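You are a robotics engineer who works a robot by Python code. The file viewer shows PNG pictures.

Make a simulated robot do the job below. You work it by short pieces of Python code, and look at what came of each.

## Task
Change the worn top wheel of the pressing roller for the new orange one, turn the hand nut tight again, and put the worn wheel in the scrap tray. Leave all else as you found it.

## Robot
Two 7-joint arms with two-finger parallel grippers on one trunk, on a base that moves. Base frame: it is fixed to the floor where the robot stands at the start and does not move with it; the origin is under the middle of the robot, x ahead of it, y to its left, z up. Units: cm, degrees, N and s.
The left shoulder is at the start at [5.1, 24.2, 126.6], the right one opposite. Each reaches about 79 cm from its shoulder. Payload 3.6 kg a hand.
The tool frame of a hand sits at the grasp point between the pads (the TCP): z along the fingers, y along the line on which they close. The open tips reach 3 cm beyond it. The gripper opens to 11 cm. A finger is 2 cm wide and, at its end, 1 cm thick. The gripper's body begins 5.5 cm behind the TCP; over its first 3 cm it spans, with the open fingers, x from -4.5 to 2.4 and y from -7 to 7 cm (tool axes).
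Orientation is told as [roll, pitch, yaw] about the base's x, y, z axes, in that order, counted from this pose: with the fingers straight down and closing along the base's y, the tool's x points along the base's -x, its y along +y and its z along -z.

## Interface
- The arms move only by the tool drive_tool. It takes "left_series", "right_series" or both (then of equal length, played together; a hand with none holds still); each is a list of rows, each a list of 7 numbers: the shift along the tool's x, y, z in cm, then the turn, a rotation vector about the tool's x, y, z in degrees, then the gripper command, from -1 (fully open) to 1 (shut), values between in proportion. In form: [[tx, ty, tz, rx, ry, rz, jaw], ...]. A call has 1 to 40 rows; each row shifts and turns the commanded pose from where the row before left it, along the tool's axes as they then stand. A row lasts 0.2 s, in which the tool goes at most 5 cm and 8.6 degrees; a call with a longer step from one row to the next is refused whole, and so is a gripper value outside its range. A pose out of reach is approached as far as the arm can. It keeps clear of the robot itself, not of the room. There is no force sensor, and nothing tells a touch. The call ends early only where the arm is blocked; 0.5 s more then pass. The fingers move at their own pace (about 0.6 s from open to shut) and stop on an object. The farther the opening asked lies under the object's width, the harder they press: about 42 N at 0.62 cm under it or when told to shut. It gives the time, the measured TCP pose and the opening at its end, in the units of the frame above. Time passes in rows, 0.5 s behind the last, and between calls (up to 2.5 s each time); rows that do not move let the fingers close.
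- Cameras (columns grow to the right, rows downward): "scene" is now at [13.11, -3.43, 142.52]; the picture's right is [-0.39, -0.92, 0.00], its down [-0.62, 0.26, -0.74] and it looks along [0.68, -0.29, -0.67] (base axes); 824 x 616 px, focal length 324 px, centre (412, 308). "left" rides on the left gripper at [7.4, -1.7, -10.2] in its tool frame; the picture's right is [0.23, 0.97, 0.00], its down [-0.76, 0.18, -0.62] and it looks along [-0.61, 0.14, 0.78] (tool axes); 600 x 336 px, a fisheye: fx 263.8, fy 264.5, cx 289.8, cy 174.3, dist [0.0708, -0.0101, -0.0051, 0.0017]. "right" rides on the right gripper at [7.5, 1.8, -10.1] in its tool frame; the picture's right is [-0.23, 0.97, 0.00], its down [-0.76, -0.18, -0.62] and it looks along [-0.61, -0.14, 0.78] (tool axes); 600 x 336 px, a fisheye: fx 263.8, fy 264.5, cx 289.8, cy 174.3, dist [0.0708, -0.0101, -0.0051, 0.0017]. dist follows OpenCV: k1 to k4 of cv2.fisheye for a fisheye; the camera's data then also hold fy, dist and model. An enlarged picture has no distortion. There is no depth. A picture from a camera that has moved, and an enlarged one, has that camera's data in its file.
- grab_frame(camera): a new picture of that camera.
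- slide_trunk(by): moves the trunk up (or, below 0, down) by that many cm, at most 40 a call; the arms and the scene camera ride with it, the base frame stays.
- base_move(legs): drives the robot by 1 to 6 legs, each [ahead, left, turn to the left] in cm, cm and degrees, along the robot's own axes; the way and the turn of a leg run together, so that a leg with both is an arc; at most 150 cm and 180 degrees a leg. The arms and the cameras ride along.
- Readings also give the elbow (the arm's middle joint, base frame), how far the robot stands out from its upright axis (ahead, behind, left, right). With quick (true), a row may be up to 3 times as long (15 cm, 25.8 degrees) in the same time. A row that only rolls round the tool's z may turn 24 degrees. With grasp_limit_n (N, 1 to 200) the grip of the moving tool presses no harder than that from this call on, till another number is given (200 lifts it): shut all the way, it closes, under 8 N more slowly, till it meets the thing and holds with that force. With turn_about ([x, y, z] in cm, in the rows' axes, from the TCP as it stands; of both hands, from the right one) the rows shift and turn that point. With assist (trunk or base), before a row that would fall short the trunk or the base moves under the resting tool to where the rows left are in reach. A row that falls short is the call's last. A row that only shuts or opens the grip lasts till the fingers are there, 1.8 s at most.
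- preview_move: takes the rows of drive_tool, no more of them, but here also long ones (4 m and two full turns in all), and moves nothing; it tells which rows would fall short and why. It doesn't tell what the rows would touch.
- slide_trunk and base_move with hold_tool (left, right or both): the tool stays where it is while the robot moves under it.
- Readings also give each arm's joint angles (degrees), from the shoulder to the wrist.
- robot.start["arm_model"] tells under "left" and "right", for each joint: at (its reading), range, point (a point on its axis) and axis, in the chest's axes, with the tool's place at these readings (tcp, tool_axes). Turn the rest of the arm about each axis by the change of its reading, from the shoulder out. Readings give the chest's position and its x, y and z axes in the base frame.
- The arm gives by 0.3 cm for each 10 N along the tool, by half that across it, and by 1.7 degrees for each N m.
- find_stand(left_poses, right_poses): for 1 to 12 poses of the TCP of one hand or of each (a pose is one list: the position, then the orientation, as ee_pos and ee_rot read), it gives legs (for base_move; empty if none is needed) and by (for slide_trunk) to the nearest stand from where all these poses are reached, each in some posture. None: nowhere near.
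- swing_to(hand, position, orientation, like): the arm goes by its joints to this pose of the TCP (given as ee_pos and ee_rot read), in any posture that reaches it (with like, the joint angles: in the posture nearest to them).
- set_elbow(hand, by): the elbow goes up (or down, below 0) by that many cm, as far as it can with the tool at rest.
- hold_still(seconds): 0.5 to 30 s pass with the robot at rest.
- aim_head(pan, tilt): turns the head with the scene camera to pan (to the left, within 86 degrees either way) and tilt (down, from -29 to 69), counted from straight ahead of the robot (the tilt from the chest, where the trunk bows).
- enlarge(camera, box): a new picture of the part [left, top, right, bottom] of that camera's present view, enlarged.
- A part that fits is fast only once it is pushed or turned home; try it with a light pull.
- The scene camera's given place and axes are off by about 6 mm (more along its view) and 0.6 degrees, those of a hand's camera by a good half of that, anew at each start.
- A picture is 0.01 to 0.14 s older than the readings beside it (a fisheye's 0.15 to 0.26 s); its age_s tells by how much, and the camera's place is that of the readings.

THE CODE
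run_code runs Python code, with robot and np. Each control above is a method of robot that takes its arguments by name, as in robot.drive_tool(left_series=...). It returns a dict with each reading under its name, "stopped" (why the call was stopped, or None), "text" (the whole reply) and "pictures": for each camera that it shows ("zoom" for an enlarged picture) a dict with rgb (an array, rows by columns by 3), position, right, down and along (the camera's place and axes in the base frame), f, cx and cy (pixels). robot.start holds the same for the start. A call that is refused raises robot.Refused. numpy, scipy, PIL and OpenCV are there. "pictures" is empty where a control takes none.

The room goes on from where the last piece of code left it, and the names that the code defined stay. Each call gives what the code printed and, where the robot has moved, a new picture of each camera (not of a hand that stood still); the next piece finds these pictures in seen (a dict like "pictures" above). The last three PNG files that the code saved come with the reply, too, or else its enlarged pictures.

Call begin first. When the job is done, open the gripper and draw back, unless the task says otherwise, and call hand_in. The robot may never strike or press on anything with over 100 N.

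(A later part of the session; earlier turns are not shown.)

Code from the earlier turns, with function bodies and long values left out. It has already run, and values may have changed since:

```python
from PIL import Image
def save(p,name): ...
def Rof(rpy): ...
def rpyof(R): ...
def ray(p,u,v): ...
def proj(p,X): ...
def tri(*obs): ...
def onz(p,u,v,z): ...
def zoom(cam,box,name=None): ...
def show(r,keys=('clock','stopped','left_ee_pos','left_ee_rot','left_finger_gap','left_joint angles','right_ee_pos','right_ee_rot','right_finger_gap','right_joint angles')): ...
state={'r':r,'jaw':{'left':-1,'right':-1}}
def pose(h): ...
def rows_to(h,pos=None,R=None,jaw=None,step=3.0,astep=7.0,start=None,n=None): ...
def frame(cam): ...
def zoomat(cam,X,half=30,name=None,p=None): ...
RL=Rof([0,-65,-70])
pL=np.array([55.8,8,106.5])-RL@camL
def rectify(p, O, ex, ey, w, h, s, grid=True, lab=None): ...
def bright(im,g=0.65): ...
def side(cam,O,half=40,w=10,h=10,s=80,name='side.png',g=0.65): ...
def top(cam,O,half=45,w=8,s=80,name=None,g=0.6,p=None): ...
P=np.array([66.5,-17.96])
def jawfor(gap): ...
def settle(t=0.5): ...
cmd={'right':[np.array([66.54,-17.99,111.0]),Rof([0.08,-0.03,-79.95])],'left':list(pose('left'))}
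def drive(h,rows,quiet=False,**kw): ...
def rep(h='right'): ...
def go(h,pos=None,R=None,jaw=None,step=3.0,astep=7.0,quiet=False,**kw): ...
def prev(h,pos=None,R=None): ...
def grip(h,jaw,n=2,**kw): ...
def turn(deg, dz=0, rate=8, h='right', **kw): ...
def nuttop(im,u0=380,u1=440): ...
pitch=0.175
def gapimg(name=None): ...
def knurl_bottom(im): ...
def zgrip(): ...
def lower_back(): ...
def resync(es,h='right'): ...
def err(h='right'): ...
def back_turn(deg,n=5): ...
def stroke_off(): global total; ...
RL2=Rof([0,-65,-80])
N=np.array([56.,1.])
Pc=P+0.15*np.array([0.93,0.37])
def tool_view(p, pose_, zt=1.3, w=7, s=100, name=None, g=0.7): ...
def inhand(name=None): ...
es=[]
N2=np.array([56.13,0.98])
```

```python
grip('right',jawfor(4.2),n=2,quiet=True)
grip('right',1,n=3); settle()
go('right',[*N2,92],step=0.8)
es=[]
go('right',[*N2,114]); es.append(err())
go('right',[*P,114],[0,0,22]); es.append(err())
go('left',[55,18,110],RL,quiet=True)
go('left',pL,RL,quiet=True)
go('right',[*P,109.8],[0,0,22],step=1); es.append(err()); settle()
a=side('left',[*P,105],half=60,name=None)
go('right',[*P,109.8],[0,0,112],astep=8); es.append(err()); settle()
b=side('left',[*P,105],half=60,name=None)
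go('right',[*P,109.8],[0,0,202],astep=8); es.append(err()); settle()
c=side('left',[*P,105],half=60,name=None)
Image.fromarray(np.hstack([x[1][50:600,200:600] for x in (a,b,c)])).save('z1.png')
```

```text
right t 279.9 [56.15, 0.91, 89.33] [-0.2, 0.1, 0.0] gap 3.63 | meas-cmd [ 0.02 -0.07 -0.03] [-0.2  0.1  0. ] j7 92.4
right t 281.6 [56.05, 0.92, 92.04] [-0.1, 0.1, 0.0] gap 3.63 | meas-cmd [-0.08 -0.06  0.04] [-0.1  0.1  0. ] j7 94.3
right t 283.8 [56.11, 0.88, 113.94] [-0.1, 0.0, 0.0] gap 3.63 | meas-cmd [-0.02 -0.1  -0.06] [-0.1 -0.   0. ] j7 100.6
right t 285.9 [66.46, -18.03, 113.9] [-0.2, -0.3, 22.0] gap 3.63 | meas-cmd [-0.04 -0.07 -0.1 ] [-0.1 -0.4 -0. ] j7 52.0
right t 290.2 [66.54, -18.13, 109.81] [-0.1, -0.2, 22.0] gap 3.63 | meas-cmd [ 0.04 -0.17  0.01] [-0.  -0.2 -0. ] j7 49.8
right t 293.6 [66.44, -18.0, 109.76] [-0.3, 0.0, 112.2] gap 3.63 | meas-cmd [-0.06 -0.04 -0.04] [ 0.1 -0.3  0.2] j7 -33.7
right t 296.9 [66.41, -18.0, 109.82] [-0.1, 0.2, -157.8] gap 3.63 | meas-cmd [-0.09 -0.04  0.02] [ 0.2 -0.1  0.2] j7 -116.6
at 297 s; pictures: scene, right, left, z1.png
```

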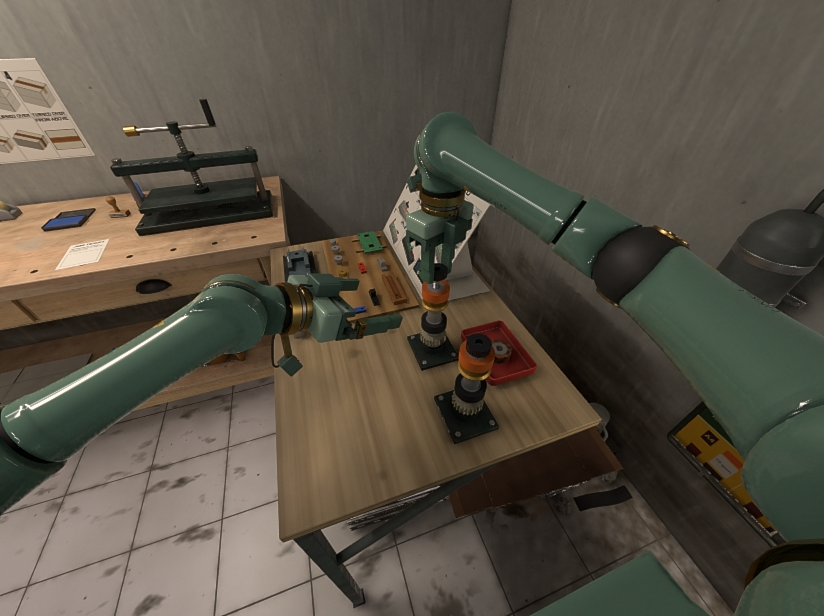

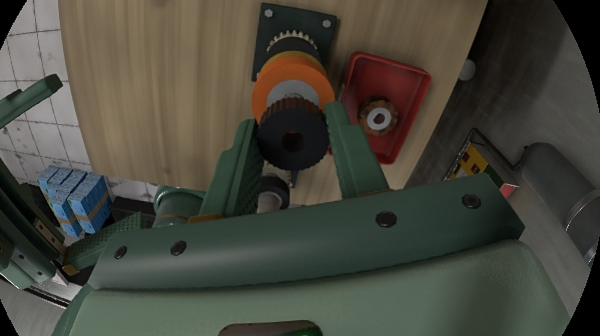

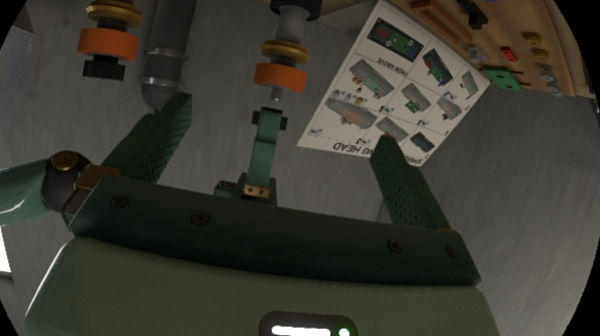

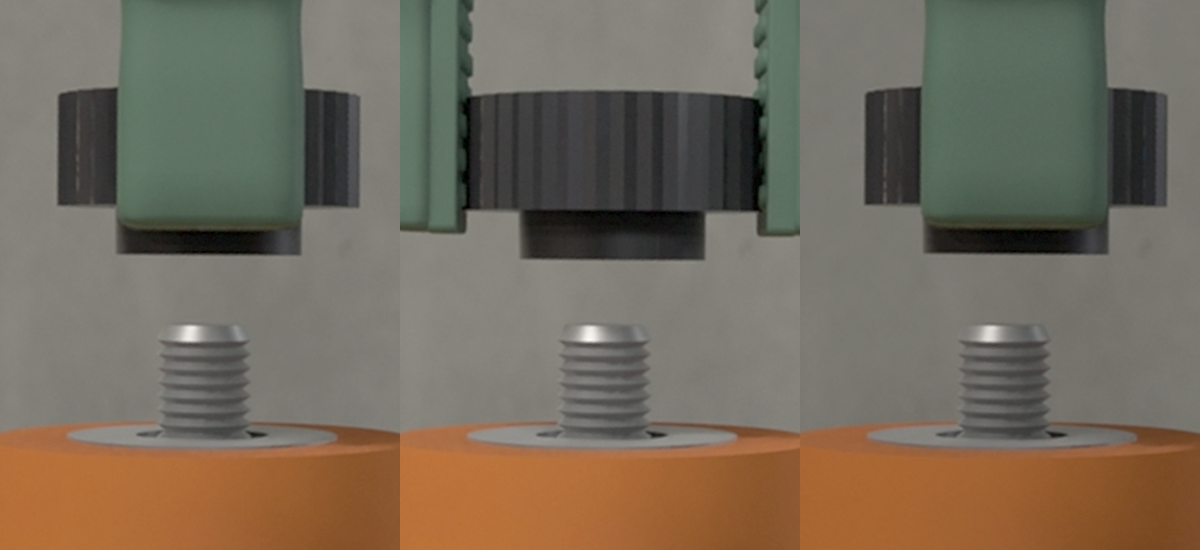

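```python
P2=np.array([66.54,-17.95])
go('right',[*P2,109.8],[0,0,232],astep=8); es.append(err())
resync(es[-4:])
go('right',[*P2,109.15],[0,0,232],step=0.4); settle(); rep()
def two(name='z1.png',z=105.5):
    a=side('left',[*P,z],half=45,w=6,h=6,s=90,name=None)
    b=side('scene',[*(P+[-1.1,0.2]),z+1],half=36,w=6,h=6,s=90,name=None)
    Image.fromarray(np.hstack([a[1],b[1]])).save(name)
two()
```

```text
right t 298.5 [66.63, -17.94, 109.68] [-0.1, 0.1, -127.8] gap 3.63 | meas-cmd [ 0.09  0.01 -0.12] [0.1 0.  0.2] j7 -144.1
resync [-0.   -0.06 -0.03] [ 0.1  -0.16  0.15]
right t 299.3 [66.58, -17.85, 109.04] [-0.3, 0.1, -128.0] gap 3.63 | meas-cmd [ 0.04  0.1  -0.11] [0.3 0.2 0. ] j7 -144.7
right t 299.8 [66.58, -17.85, 109.03] [-0.3, 0.1, -128.0] gap 3.63 | meas-cmd [ 0.04  0.1  -0.12] [0.3 0.2 0. ] j7 -144.7
at 300 s; pictures: scene, right, z1.png
```

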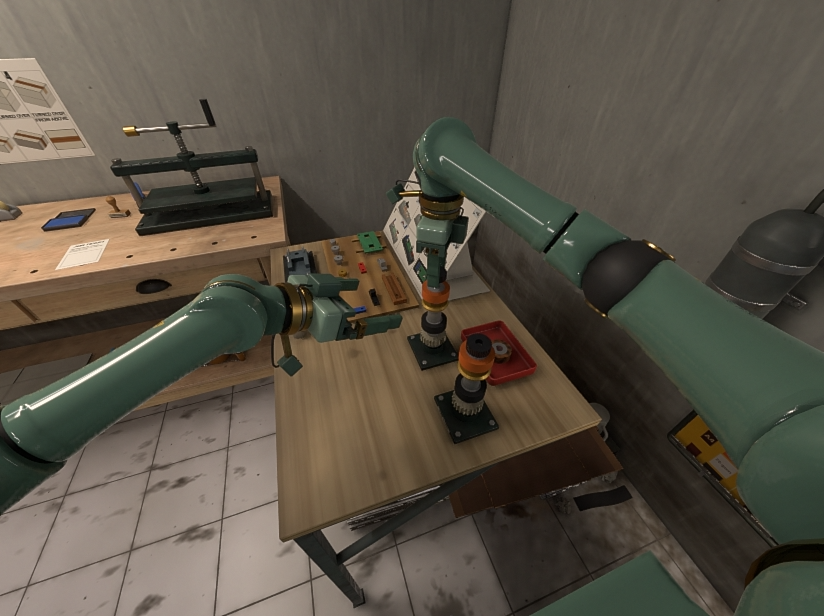

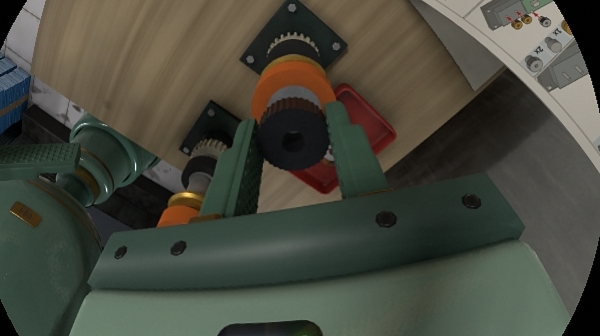

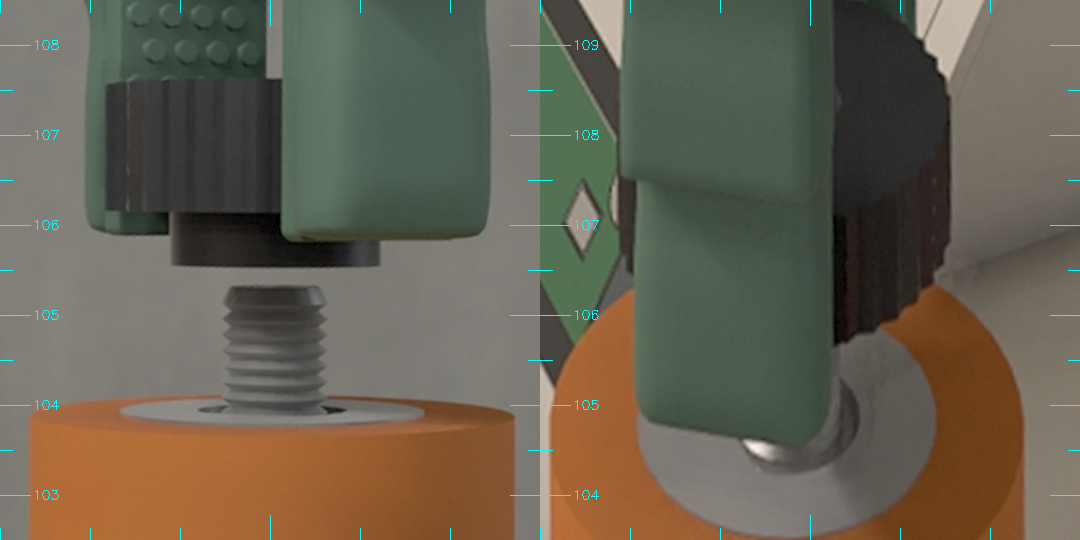

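```python
drive('right',[[0,0,0.1,0,0,0,1]]*5)
drive('right',[[0,0,0.1,0,0,0,1]]*5); settle(); rep()
two()
```

```text
right t 301.5 [66.58, -17.97, 108.64] [-0.2, 0.1, -128.0] gap 3.63 | meas-cmd [ 0.04 -0.02 -0.01] [0.2 0.1 0. ] j7 -145.1
right t 302.7 [66.65, -17.9, 108.3] [0.1, 0.1, -128.1] gap 3.63 | meas-cmd [0.11 0.05 0.15] [ 0.  -0.1 -0.1] j7 -145.4
right t 303.2 [66.65, -17.9, 108.3] [0.1, 0.1, -128.1] gap 3.63 | meas-cmd [0.11 0.05 0.15] [ 0.  -0.1 -0.1] j7 -145.4
at 303 s; pictures: scene, right, z1.png
```

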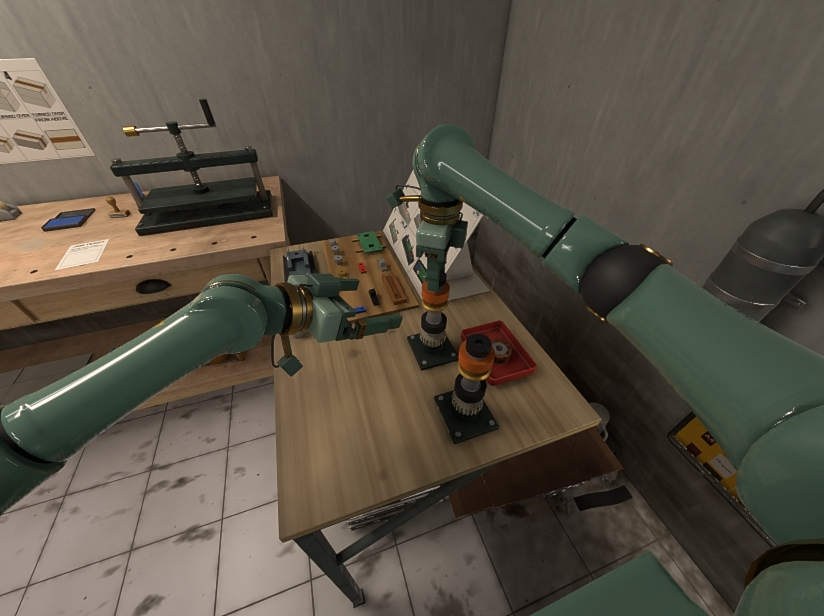

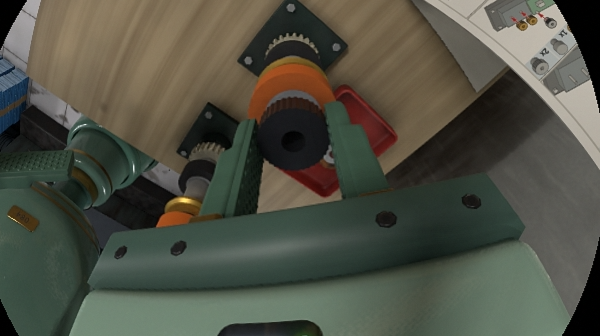

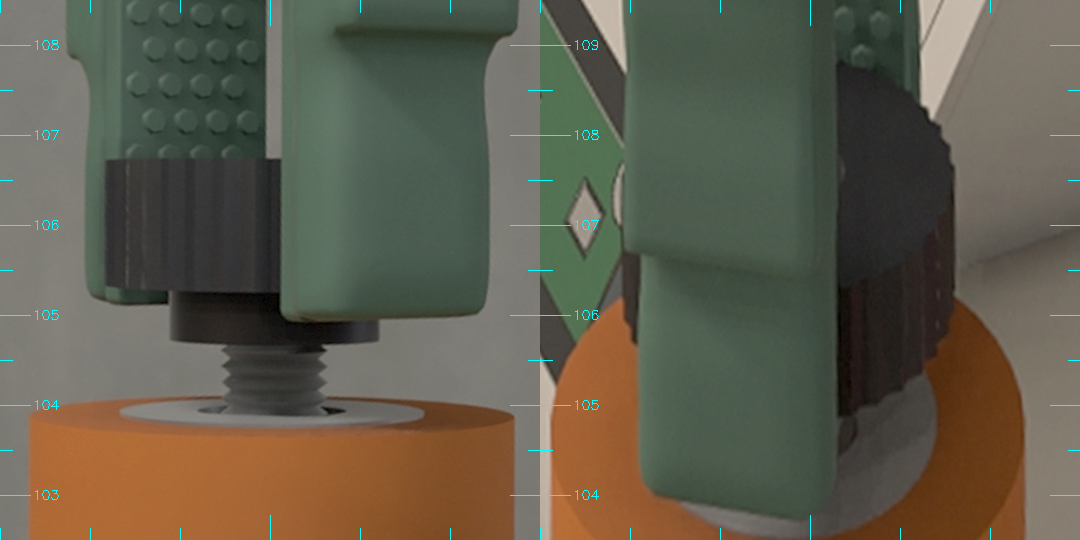

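```python
turn(-300,-0.2,rate=6); ton=300
settle(); rep(); z0=state['r']['right_ee_pos'][2]
a=side('left',[*P,105.5],half=45,w=6,h=6,s=90,name=None)
drive('right',[[0,0,-0.1,0,0,0,1]]*4); settle(); rep()
b=side('left',[*P,105.5],half=45,w=6,h=6,s=90,name=None)
Image.fromarray(np.hstack([a[1],b[1]])).save('z1.png')
```

```text
right t 313.9 [66.6, -17.99, 108.16] [-0.3, 0.0, -67.9] gap 3.63 | meas-cmd [ 0.06 -0.04  0.21] [-0.1  0.3  0.1] j7 134.2
right t 314.4 [66.6, -17.99, 108.16] [-0.3, 0.0, -67.9] gap 3.63 | meas-cmd [ 0.06 -0.04  0.21] [-0.1  0.3  0.1] j7 134.2
right t 315.4 [66.6, -17.99, 108.16] [-0.3, 0.0, -67.9] gap 3.63 | meas-cmd [ 0.06 -0.04 -0.19] [-0.1  0.3  0.1] j7 134.3
right t 315.9 [66.6, -18.0, 108.16] [-0.3, 0.0, -67.9] gap 3.63 | meas-cmd [ 0.06 -0.05 -0.19] [-0.1  0.3  0.1] j7 134.3
at 316 s; pictures: scene, right, z1.png
```

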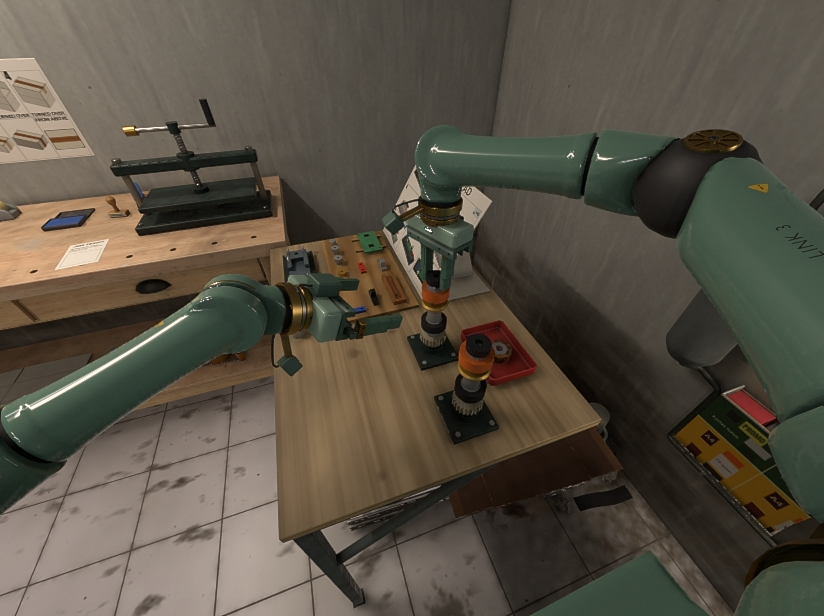

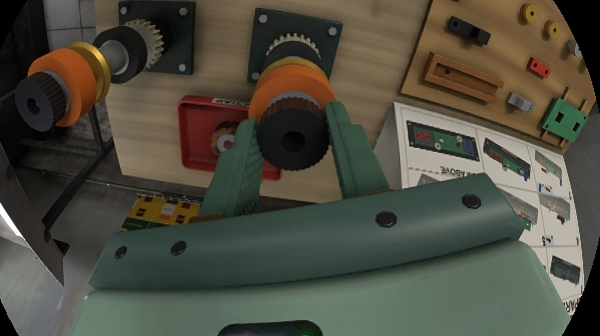

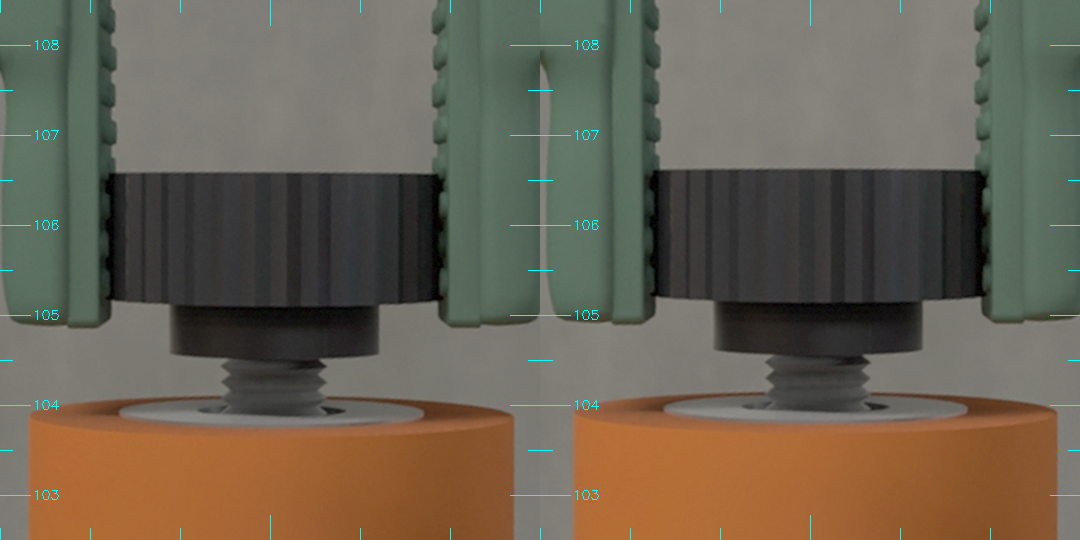

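```python
def zon(): return 108.3-pitch*ton/360+0.05
def regrip():
    grip('right',jawfor(5.2),n=2,quiet=True)
    y=rpyof(cmd['right'][1])[2]
    if y<-100: y+=360
    back_turn(232-y)
    go('right',[*P2,zon()],[0,0,232],quiet=True)
    grip('right',jawfor(4.2),n=1,quiet=True)
    grip('right',1,n=2)
def stroke_on(parts=(100,100,100),rate=8):
    global ton
    for d in parts:
        r=turn(-d,-pitch*d/360,rate=rate); ton+=d
        if r['stopped'] or err()[1][2]>2.0: print('resistance');return False
    return True
ims=[]
for k in range(3):
    regrip(); ok=stroke_on(); settle()
    ims.append(side('left',[*P,105.5],half=45,w=4.4,h=6,s=90,name=None)[1])
    if not ok: break
Image.fromarray(np.hstack(ims)).save('z1.png'); print(ton)
```

```text
resync [-0.04  0.17  0.15] [-0.17  0.01  0.  ]
right t 325.1 [66.67, -18.02, 108.11] [-0.2, -0.2, -128.3] gap 3.63 | meas-cmd [ 0.13 -0.07 -0.09] [-0.   0.3 -0.3] j7 -145.1
right t 328.6 [66.66, -18.02, 108.06] [-0.2, -0.1, 132.2] gap 3.63 | meas-cmd [ 0.12 -0.07 -0.1 ] [ 0.2 -0.1  0.2] j7 -53.1
right t 331.6 [66.62, -17.92, 108.13] [0.0, -0.1, 32.1] gap 3.63 | meas-cmd [0.08 0.03 0.02] [ 0.1 -0.1  0.1] j7 40.9
right t 334.5 [66.63, -17.93, 108.08] [-0.2, 0.0, -67.8] gap 3.63 | meas-cmd [0.09 0.02 0.02] [-0.1  0.2  0.2] j7 134.3
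resync [ 0.03 -0.19  0.1 ] [0.06 0.12 0.  ]
right t 344.1 [66.57, -18.04, 108.15] [0.1, 0.1, -128.1] gap 3.65 | meas-cmd [ 0.03 -0.09  0.09] [ 0.  -0.1 -0.1] j7 -145.2
right t 347.1 [66.56, -18.07, 108.1] [-0.3, 0.2, 132.4] gap 3.65 | meas-cmd [ 0.02 -0.12  0.09] [ 0.1 -0.4  0.4] j7 -53.1
right t 350.0 [66.56, -18.09, 108.07] [-0.2, 0.0, 32.3] gap 3.65 | meas-cmd [ 0.02 -0.14  0.11] [-0.2 -0.1  0.3] j7 40.9
right t 352.9 [66.58, -18.07, 108.02] [-0.2, -0.1, -67.7] gap 3.65 | meas-cmd [ 0.04 -0.12  0.11] [-0.2  0.1  0.3] j7 134.3
resync [0.02 0.08 0.22] [-0.01  0.05  0.  ]
right t 362.2 [66.53, -17.97, 107.98] [0.3, 0.2, -128.0] gap 3.63 | meas-cmd [-0.01 -0.02  0.07] [-0.  -0.4 -0. ] j7 -145.8
right t 365.2 [66.58, -17.95, 107.92] [0.0, 0.4, 132.0] gap 3.63 | meas-cmd [ 0.04 -0.    0.06] [-0.3 -0.3  0. ] j7 -53.0
right t 368.2 [66.64, -17.96, 107.84] [0.1, 0.1, 32.4] gap 3.63 | meas-cmd [ 0.1  -0.01  0.02] [0.  0.1 0.4] j7 40.5
right t 371.7 [66.62, -18.01, 107.79] [0.0, 0.1, -67.8] gap 3.63 | meas-cmd [ 0.08 -0.06  0.02] [0.1 0.  0.2] j7 134.4
1200
at 372 s; pictures: scene, right, z1.png
```

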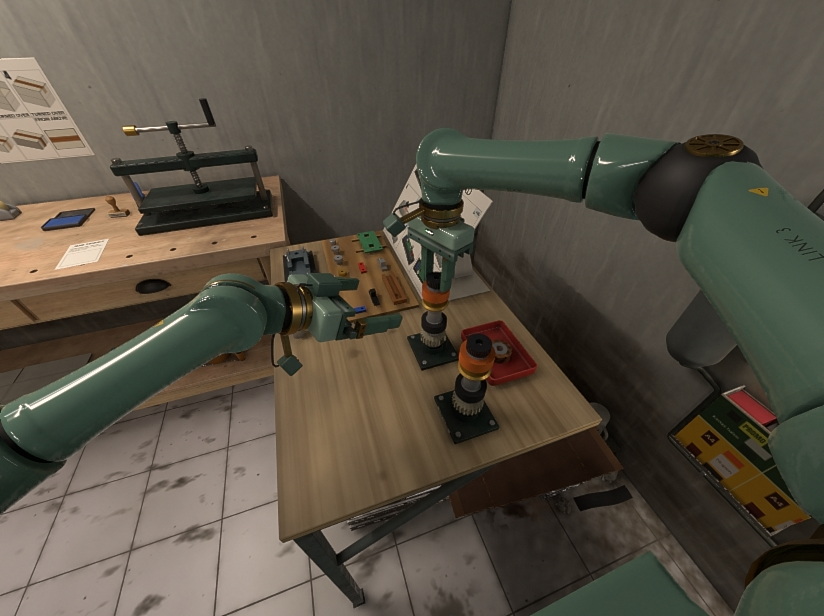

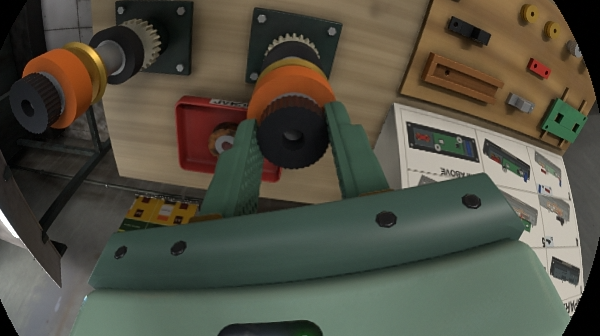

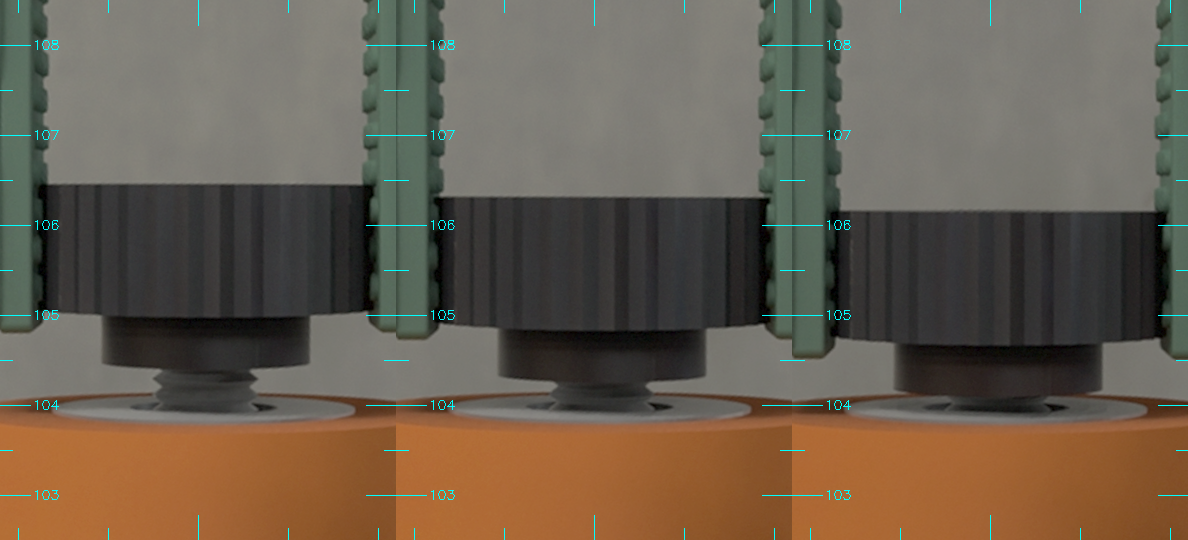

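```python
regrip()
ok=stroke_on(parts=(100,50)+(15,)*10,rate=5); settle(); rep()
s=side('left',[*P,105.5],half=45,w=6,h=6,s=120,name='z1.png'); print(ton)
```

```text
resync [0.03 0.04 0.12] [ 0.09 -0.16  0.  ]
right t 380.7 [66.57, -17.98, 107.77] [0.0, -0.1, -127.9] gap 3.61 | meas-cmd [ 0.03 -0.03  0.  ] [-0.1  0.1  0.1] j7 -145.5
right t 385.8 [66.57, -17.95, 107.72] [0.1, 0.0, 132.2] gap 3.61 | meas-cmd [ 0.03 -0.    0.  ] [-0.1  0.1  0.2] j7 -52.8
right t 388.2 [66.58, -18.1, 107.69] [0.1, 0.2, 82.0] gap 3.61 | meas-cmd [ 0.04 -0.15 -0.  ] [-0.2  0.1 -0. ] j7 -5.8
right t 389.1 [66.59, -18.1, 107.69] [0.0, 0.1, 67.0] gap 3.61 | meas-cmd [ 0.05 -0.15  0.  ] [-0.1  0.  -0. ] j7 8.3
right t 390.0 [66.59, -18.11, 107.68] [0.0, 0.1, 52.3] gap 3.61 | meas-cmd [ 0.05 -0.16  0.  ] [-0.1  0.1  0.3] j7 22.1
right t 390.9 [66.6, -18.11, 107.67] [0.0, 0.0, 37.0] gap 3.61 | meas-cmd [ 0.06 -0.16 -0.  ] [-0.  0. -0.] j7 36.6
right t 391.8 [66.6, -18.12, 107.66] [0.1, 0.1, 22.2] gap 3.61 | meas-cmd [ 0.06 -0.17 -0.  ] [0.1 0.1 0.2] j7 50.4
right t 392.8 [66.6, -18.12, 107.66] [0.0, 0.1, 7.6] gap 3.61 | meas-cmd [ 0.06 -0.17  0.  ] [-0.   0.1  0.6] j7 64.2
right t 393.7 [66.57, -18.12, 107.66] [-0.3, 0.1, -7.3] gap 3.61 | meas-cmd [ 0.03 -0.17  0.01] [-0.3  0.1  0.7] j7 78.3
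right t 394.6 [66.54, -17.97, 107.64] [-0.2, 0.1, -21.9] gap 3.71 | meas-cmd [ 0.   -0.02 -0.  ] [-0.1  0.2  1.1] j7 92.1
right t 395.5 [66.6, -18.09, 107.77] [0.0, 0.0, -37.8] gap 3.63 | meas-cmd [ 0.06 -0.14  0.13] [-0.   0.   0.2] j7 106.8
right t 396.5 [66.65, -17.84, 107.8] [-0.1, 0.2, -52.0] gap 3.74 | meas-cmd [0.11 0.11 0.17] [0.1 0.2 1. ] j7 120.1
right t 398.0 [66.57, -18.03, 107.79] [-0.1, 0.0, -67.7] gap 3.64 | meas-cmd [ 0.03 -0.08  0.17] [-0.   0.1  0.3] j7 134.6
right t 398.5 [66.57, -18.03, 107.79] [0.0, 0.0, -67.7] gap 3.64 | meas-cmd [ 0.03 -0.08  0.17] [-0.   0.   0.3] j7 134.6
1500
at 399 s; pictures: scene, z1.png
```

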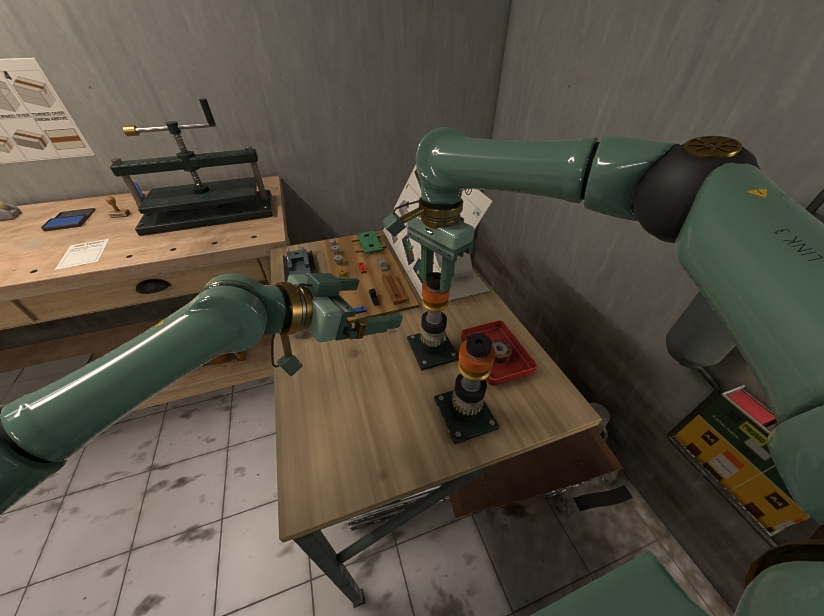

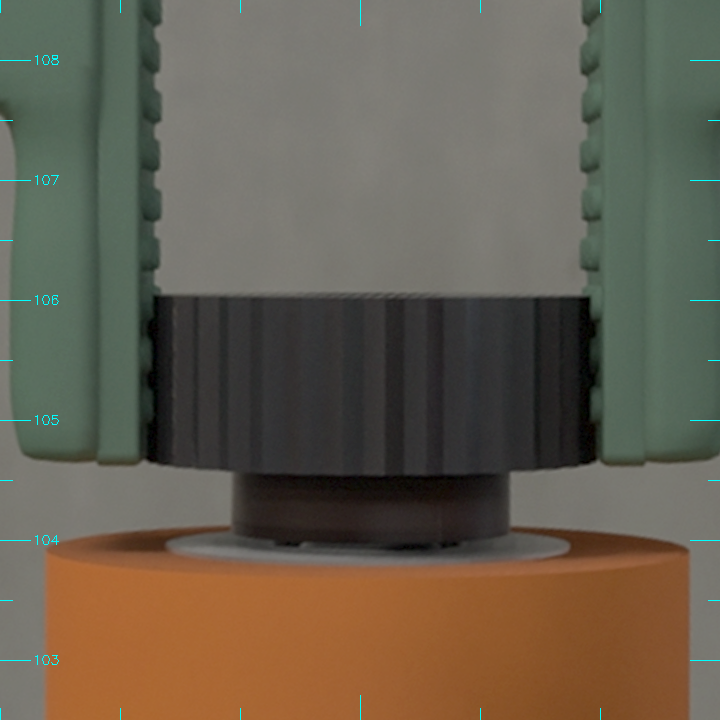

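```python
grip('right',jawfor(5.2),n=2,quiet=True)
back_turn(24,n=2)
go('right',[*P2,107.6],[0,0,-52],quiet=True)
settle()
Lp=None
def knurl():
    global Lp
    p=zoom('left',[250,70,304,124])
    if Lp is None: Lp=p
    q=dict(Lp);q['rgb']=p['rgb']
    d=np.array([*P,105])-q['position'];d[2]=0;d/=np.linalg.norm(d)
    return bright(rectify(q,[*P,105.1],[d[1],-d[0],0],[0,0,1],4.2,2.6,130),0.5)
ims=[knurl()]
grip('right',jawfor(4.2),n=1,quiet=True)
grip('right',1,n=2); settle(); ims.append(knurl())
for k in range(6):
    turn(-4,0,rate=2); settle(); ims.append(knurl())
Image.fromarray(np.hstack([np.vstack(ims[:4]),np.vstack(ims[4:])])).save('z1.png')
```

```text
resync [-0.1  -0.03  0.2 ] [0.12 0.16 0.  ]
right t 403.1 [66.58, -17.95, 107.64] [0.1, -0.2, -51.7] gap 3.71 | meas-cmd [0.04 0.   0.04] [-0.1 -0.2  0.3] j7 119.8
right t 404.4 [66.59, -17.95, 107.64] [0.0, -0.2, -55.2] gap 3.7 | meas-cmd [0.05 0.   0.04] [-0.2 -0.1  0.8] j7 123.4
right t 405.6 [66.6, -17.94, 107.63] [0.0, 0.0, -59.3] gap 3.72 | meas-cmd [0.06 0.01 0.03] [-0.  -0.   0.7] j7 126.0
right t 406.8 [66.61, -17.95, 107.63] [-0.2, -0.1, -63.4] gap 3.68 | meas-cmd [0.07 0.   0.03] [-0.2  0.1  0.6] j7 129.7
right t 407.9 [66.62, -17.94, 107.62] [-0.1, -0.1, -67.5] gap 3.62 | meas-cmd [0.08 0.01 0.02] [-0.1  0.1  0.5] j7 133.6
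right t 409.1 [66.61, -17.91, 107.62] [-0.1, -0.1, -70.4] gap 3.62 | meas-cmd [0.07 0.04 0.02] [-0.1  0.1  1.6] j7 136.3
right t 410.3 [66.6, -17.89, 107.61] [0.1, -0.2, -74.4] gap 3.65 | meas-cmd [0.06 0.06 0.01] [-0.2 -0.1  1.6] j7 140.5
at 411 s; pictures: scene, right, z1.png
```

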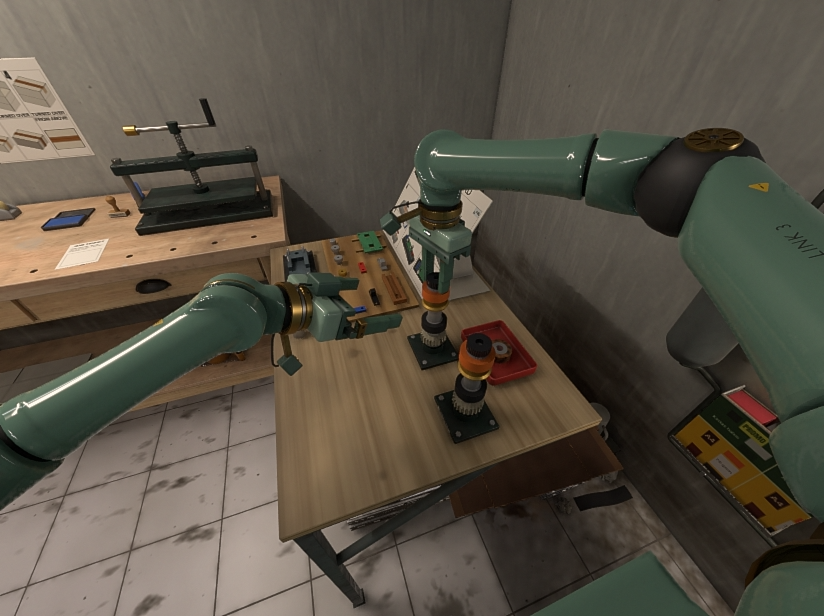

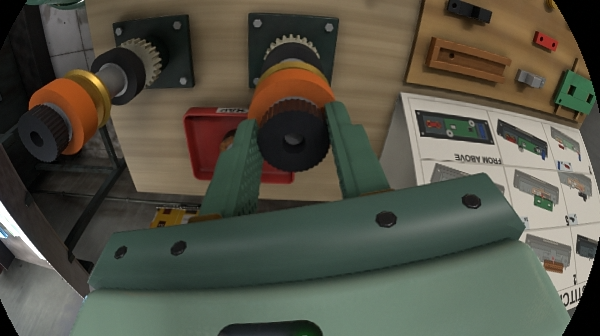

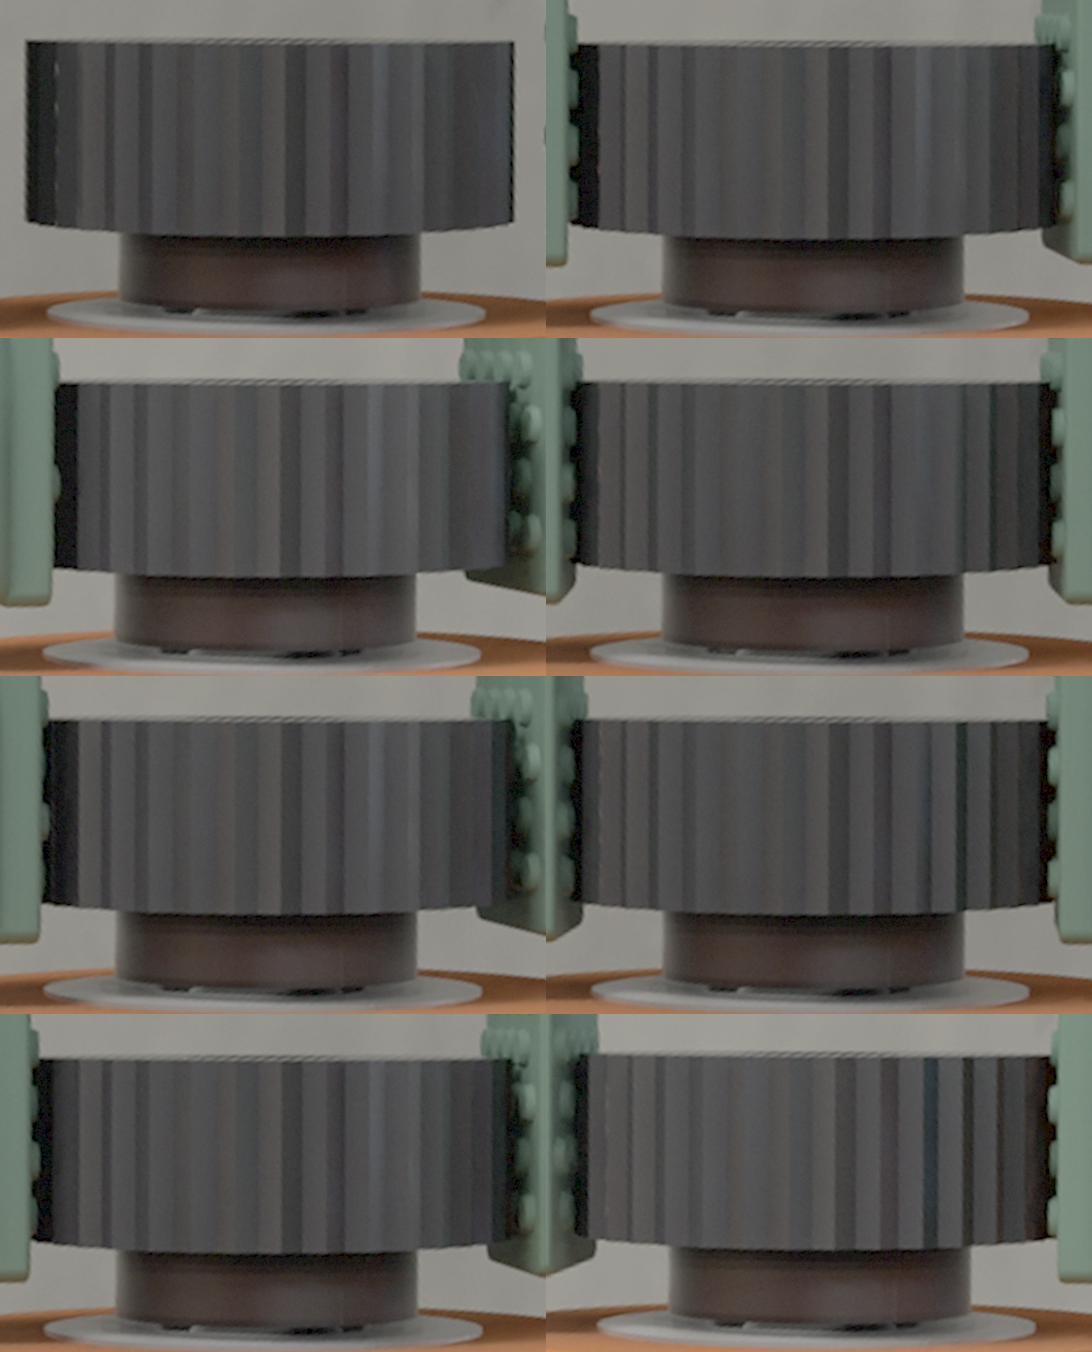

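```python
grip('right',jawfor(4.4),n=2,quiet=True)
grip('right',jawfor(7),n=2)
go('right',[*P2,112],step=1.0)
go('right',[*P2,120],[0,0,0],jaw=-1)
settle()
a=side('left',[*P,102.5],half=60,w=7,h=9,s=80,name=None)
b=side('left',[49.7,-17.7,102.5],half=60,w=7,h=9,s=80,name=None)
Image.fromarray(np.hstack([a[1],b[1]])).save('z1.png')
go('left',pL+[-6,18,6],RL)
go('left',[45,22,120],[0,-20,-30])
go('right',[42,-24,126],[0,0,0])
settle()
zoom('scene',[270,235,560,450],'z2.png')
zoom('right',[190,60,380,240],'z3.png')
```

```text
right t 412.6 [66.65, -17.92, 107.61] [0.0, -0.3, -75.7] gap 6.97 | meas-cmd [0.11 0.03 0.01] [-0.3 -0.1  0.3] j7 141.4
right t 414.5 [66.66, -17.98, 111.98] [0.0, -0.3, -75.7] gap 6.97 | meas-cmd [ 0.12 -0.03 -0.02] [-0.3 -0.1  0.3] j7 143.1
right t 417.2 [66.68, -18.0, 120.02] [0.1, -0.1, 0.4] gap 10.95 | meas-cmd [ 0.14 -0.05  0.02] [ 0.1 -0.1  0.4] j7 78.0
left t 419.5 [55.49, 15.13, 114.8] [0.3, -65.1, -70.1] gap 11.01 | meas-cmd [-0.14  0.17 -0.1 ] [-0.1 -0.2  0.2] j7 -6.5
left t 421.7 [44.82, 22.08, 119.87] [0.4, -20.0, -29.8] gap 11.01 | meas-cmd [-0.18  0.08 -0.13] [ 0.3 -0.2  0.3] j7 87.3
right t 423.9 [41.78, -23.95, 126.04] [-0.2, -0.2, 0.1] gap 10.95 | meas-cmd [-0.22  0.05  0.04] [-0.2 -0.2  0.1] j7 93.9
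at 424 s; pictures: scene, right, left, z1.png, z2.png, z3.png
```

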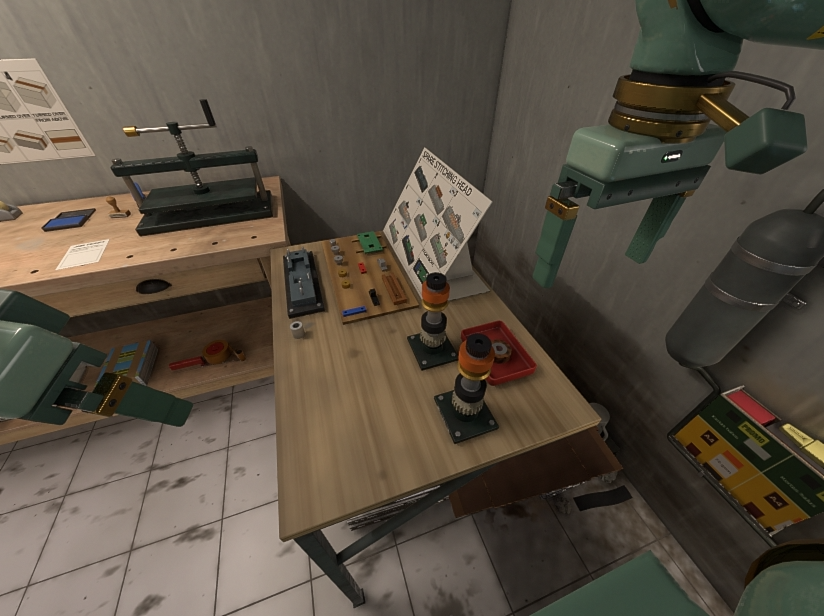

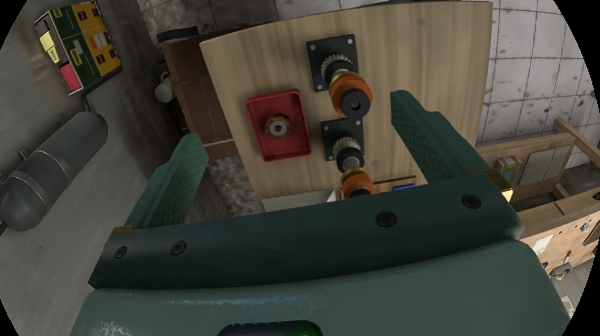

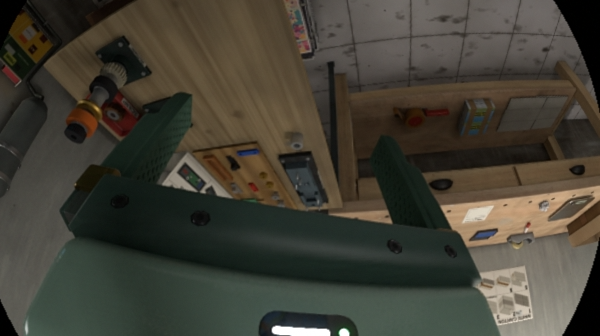

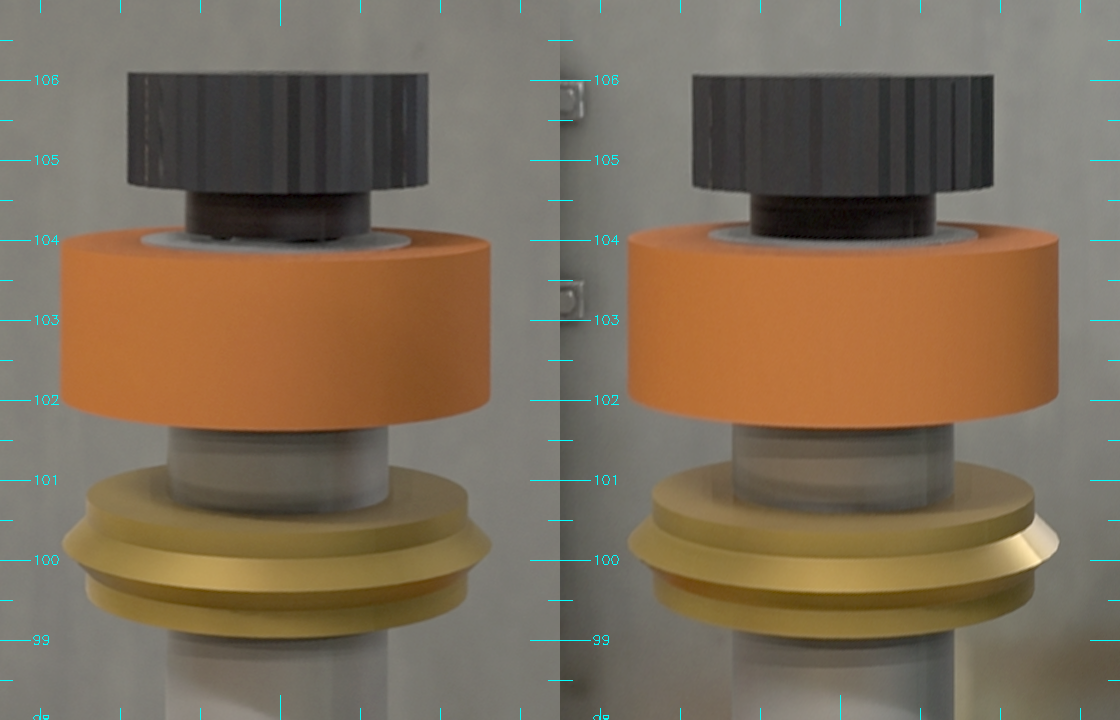

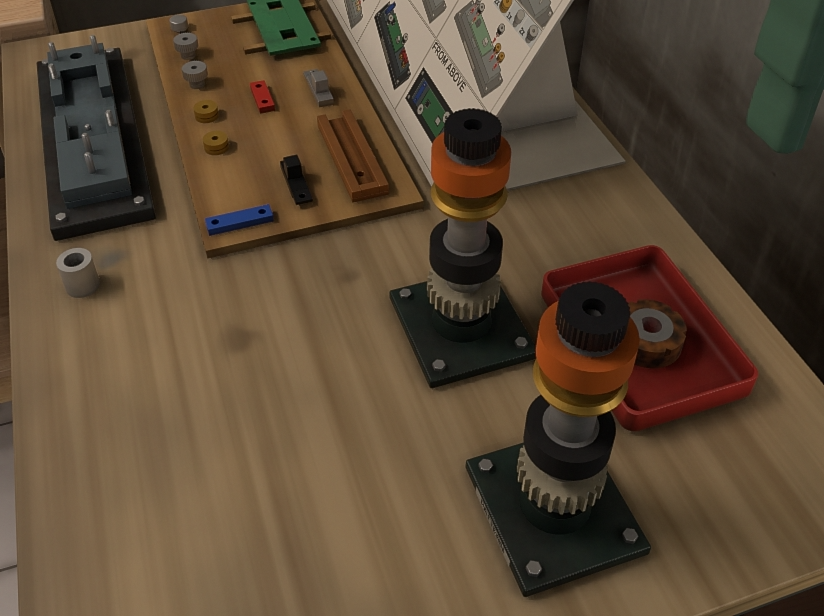

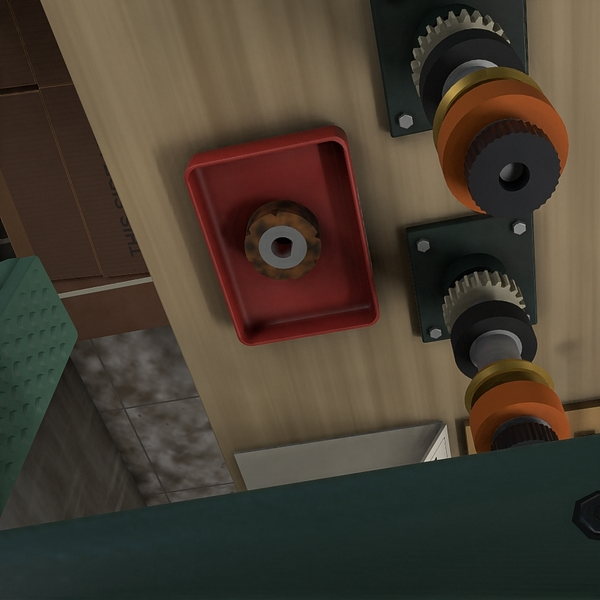

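Request:
hand_in()

```text
Handed in.
```

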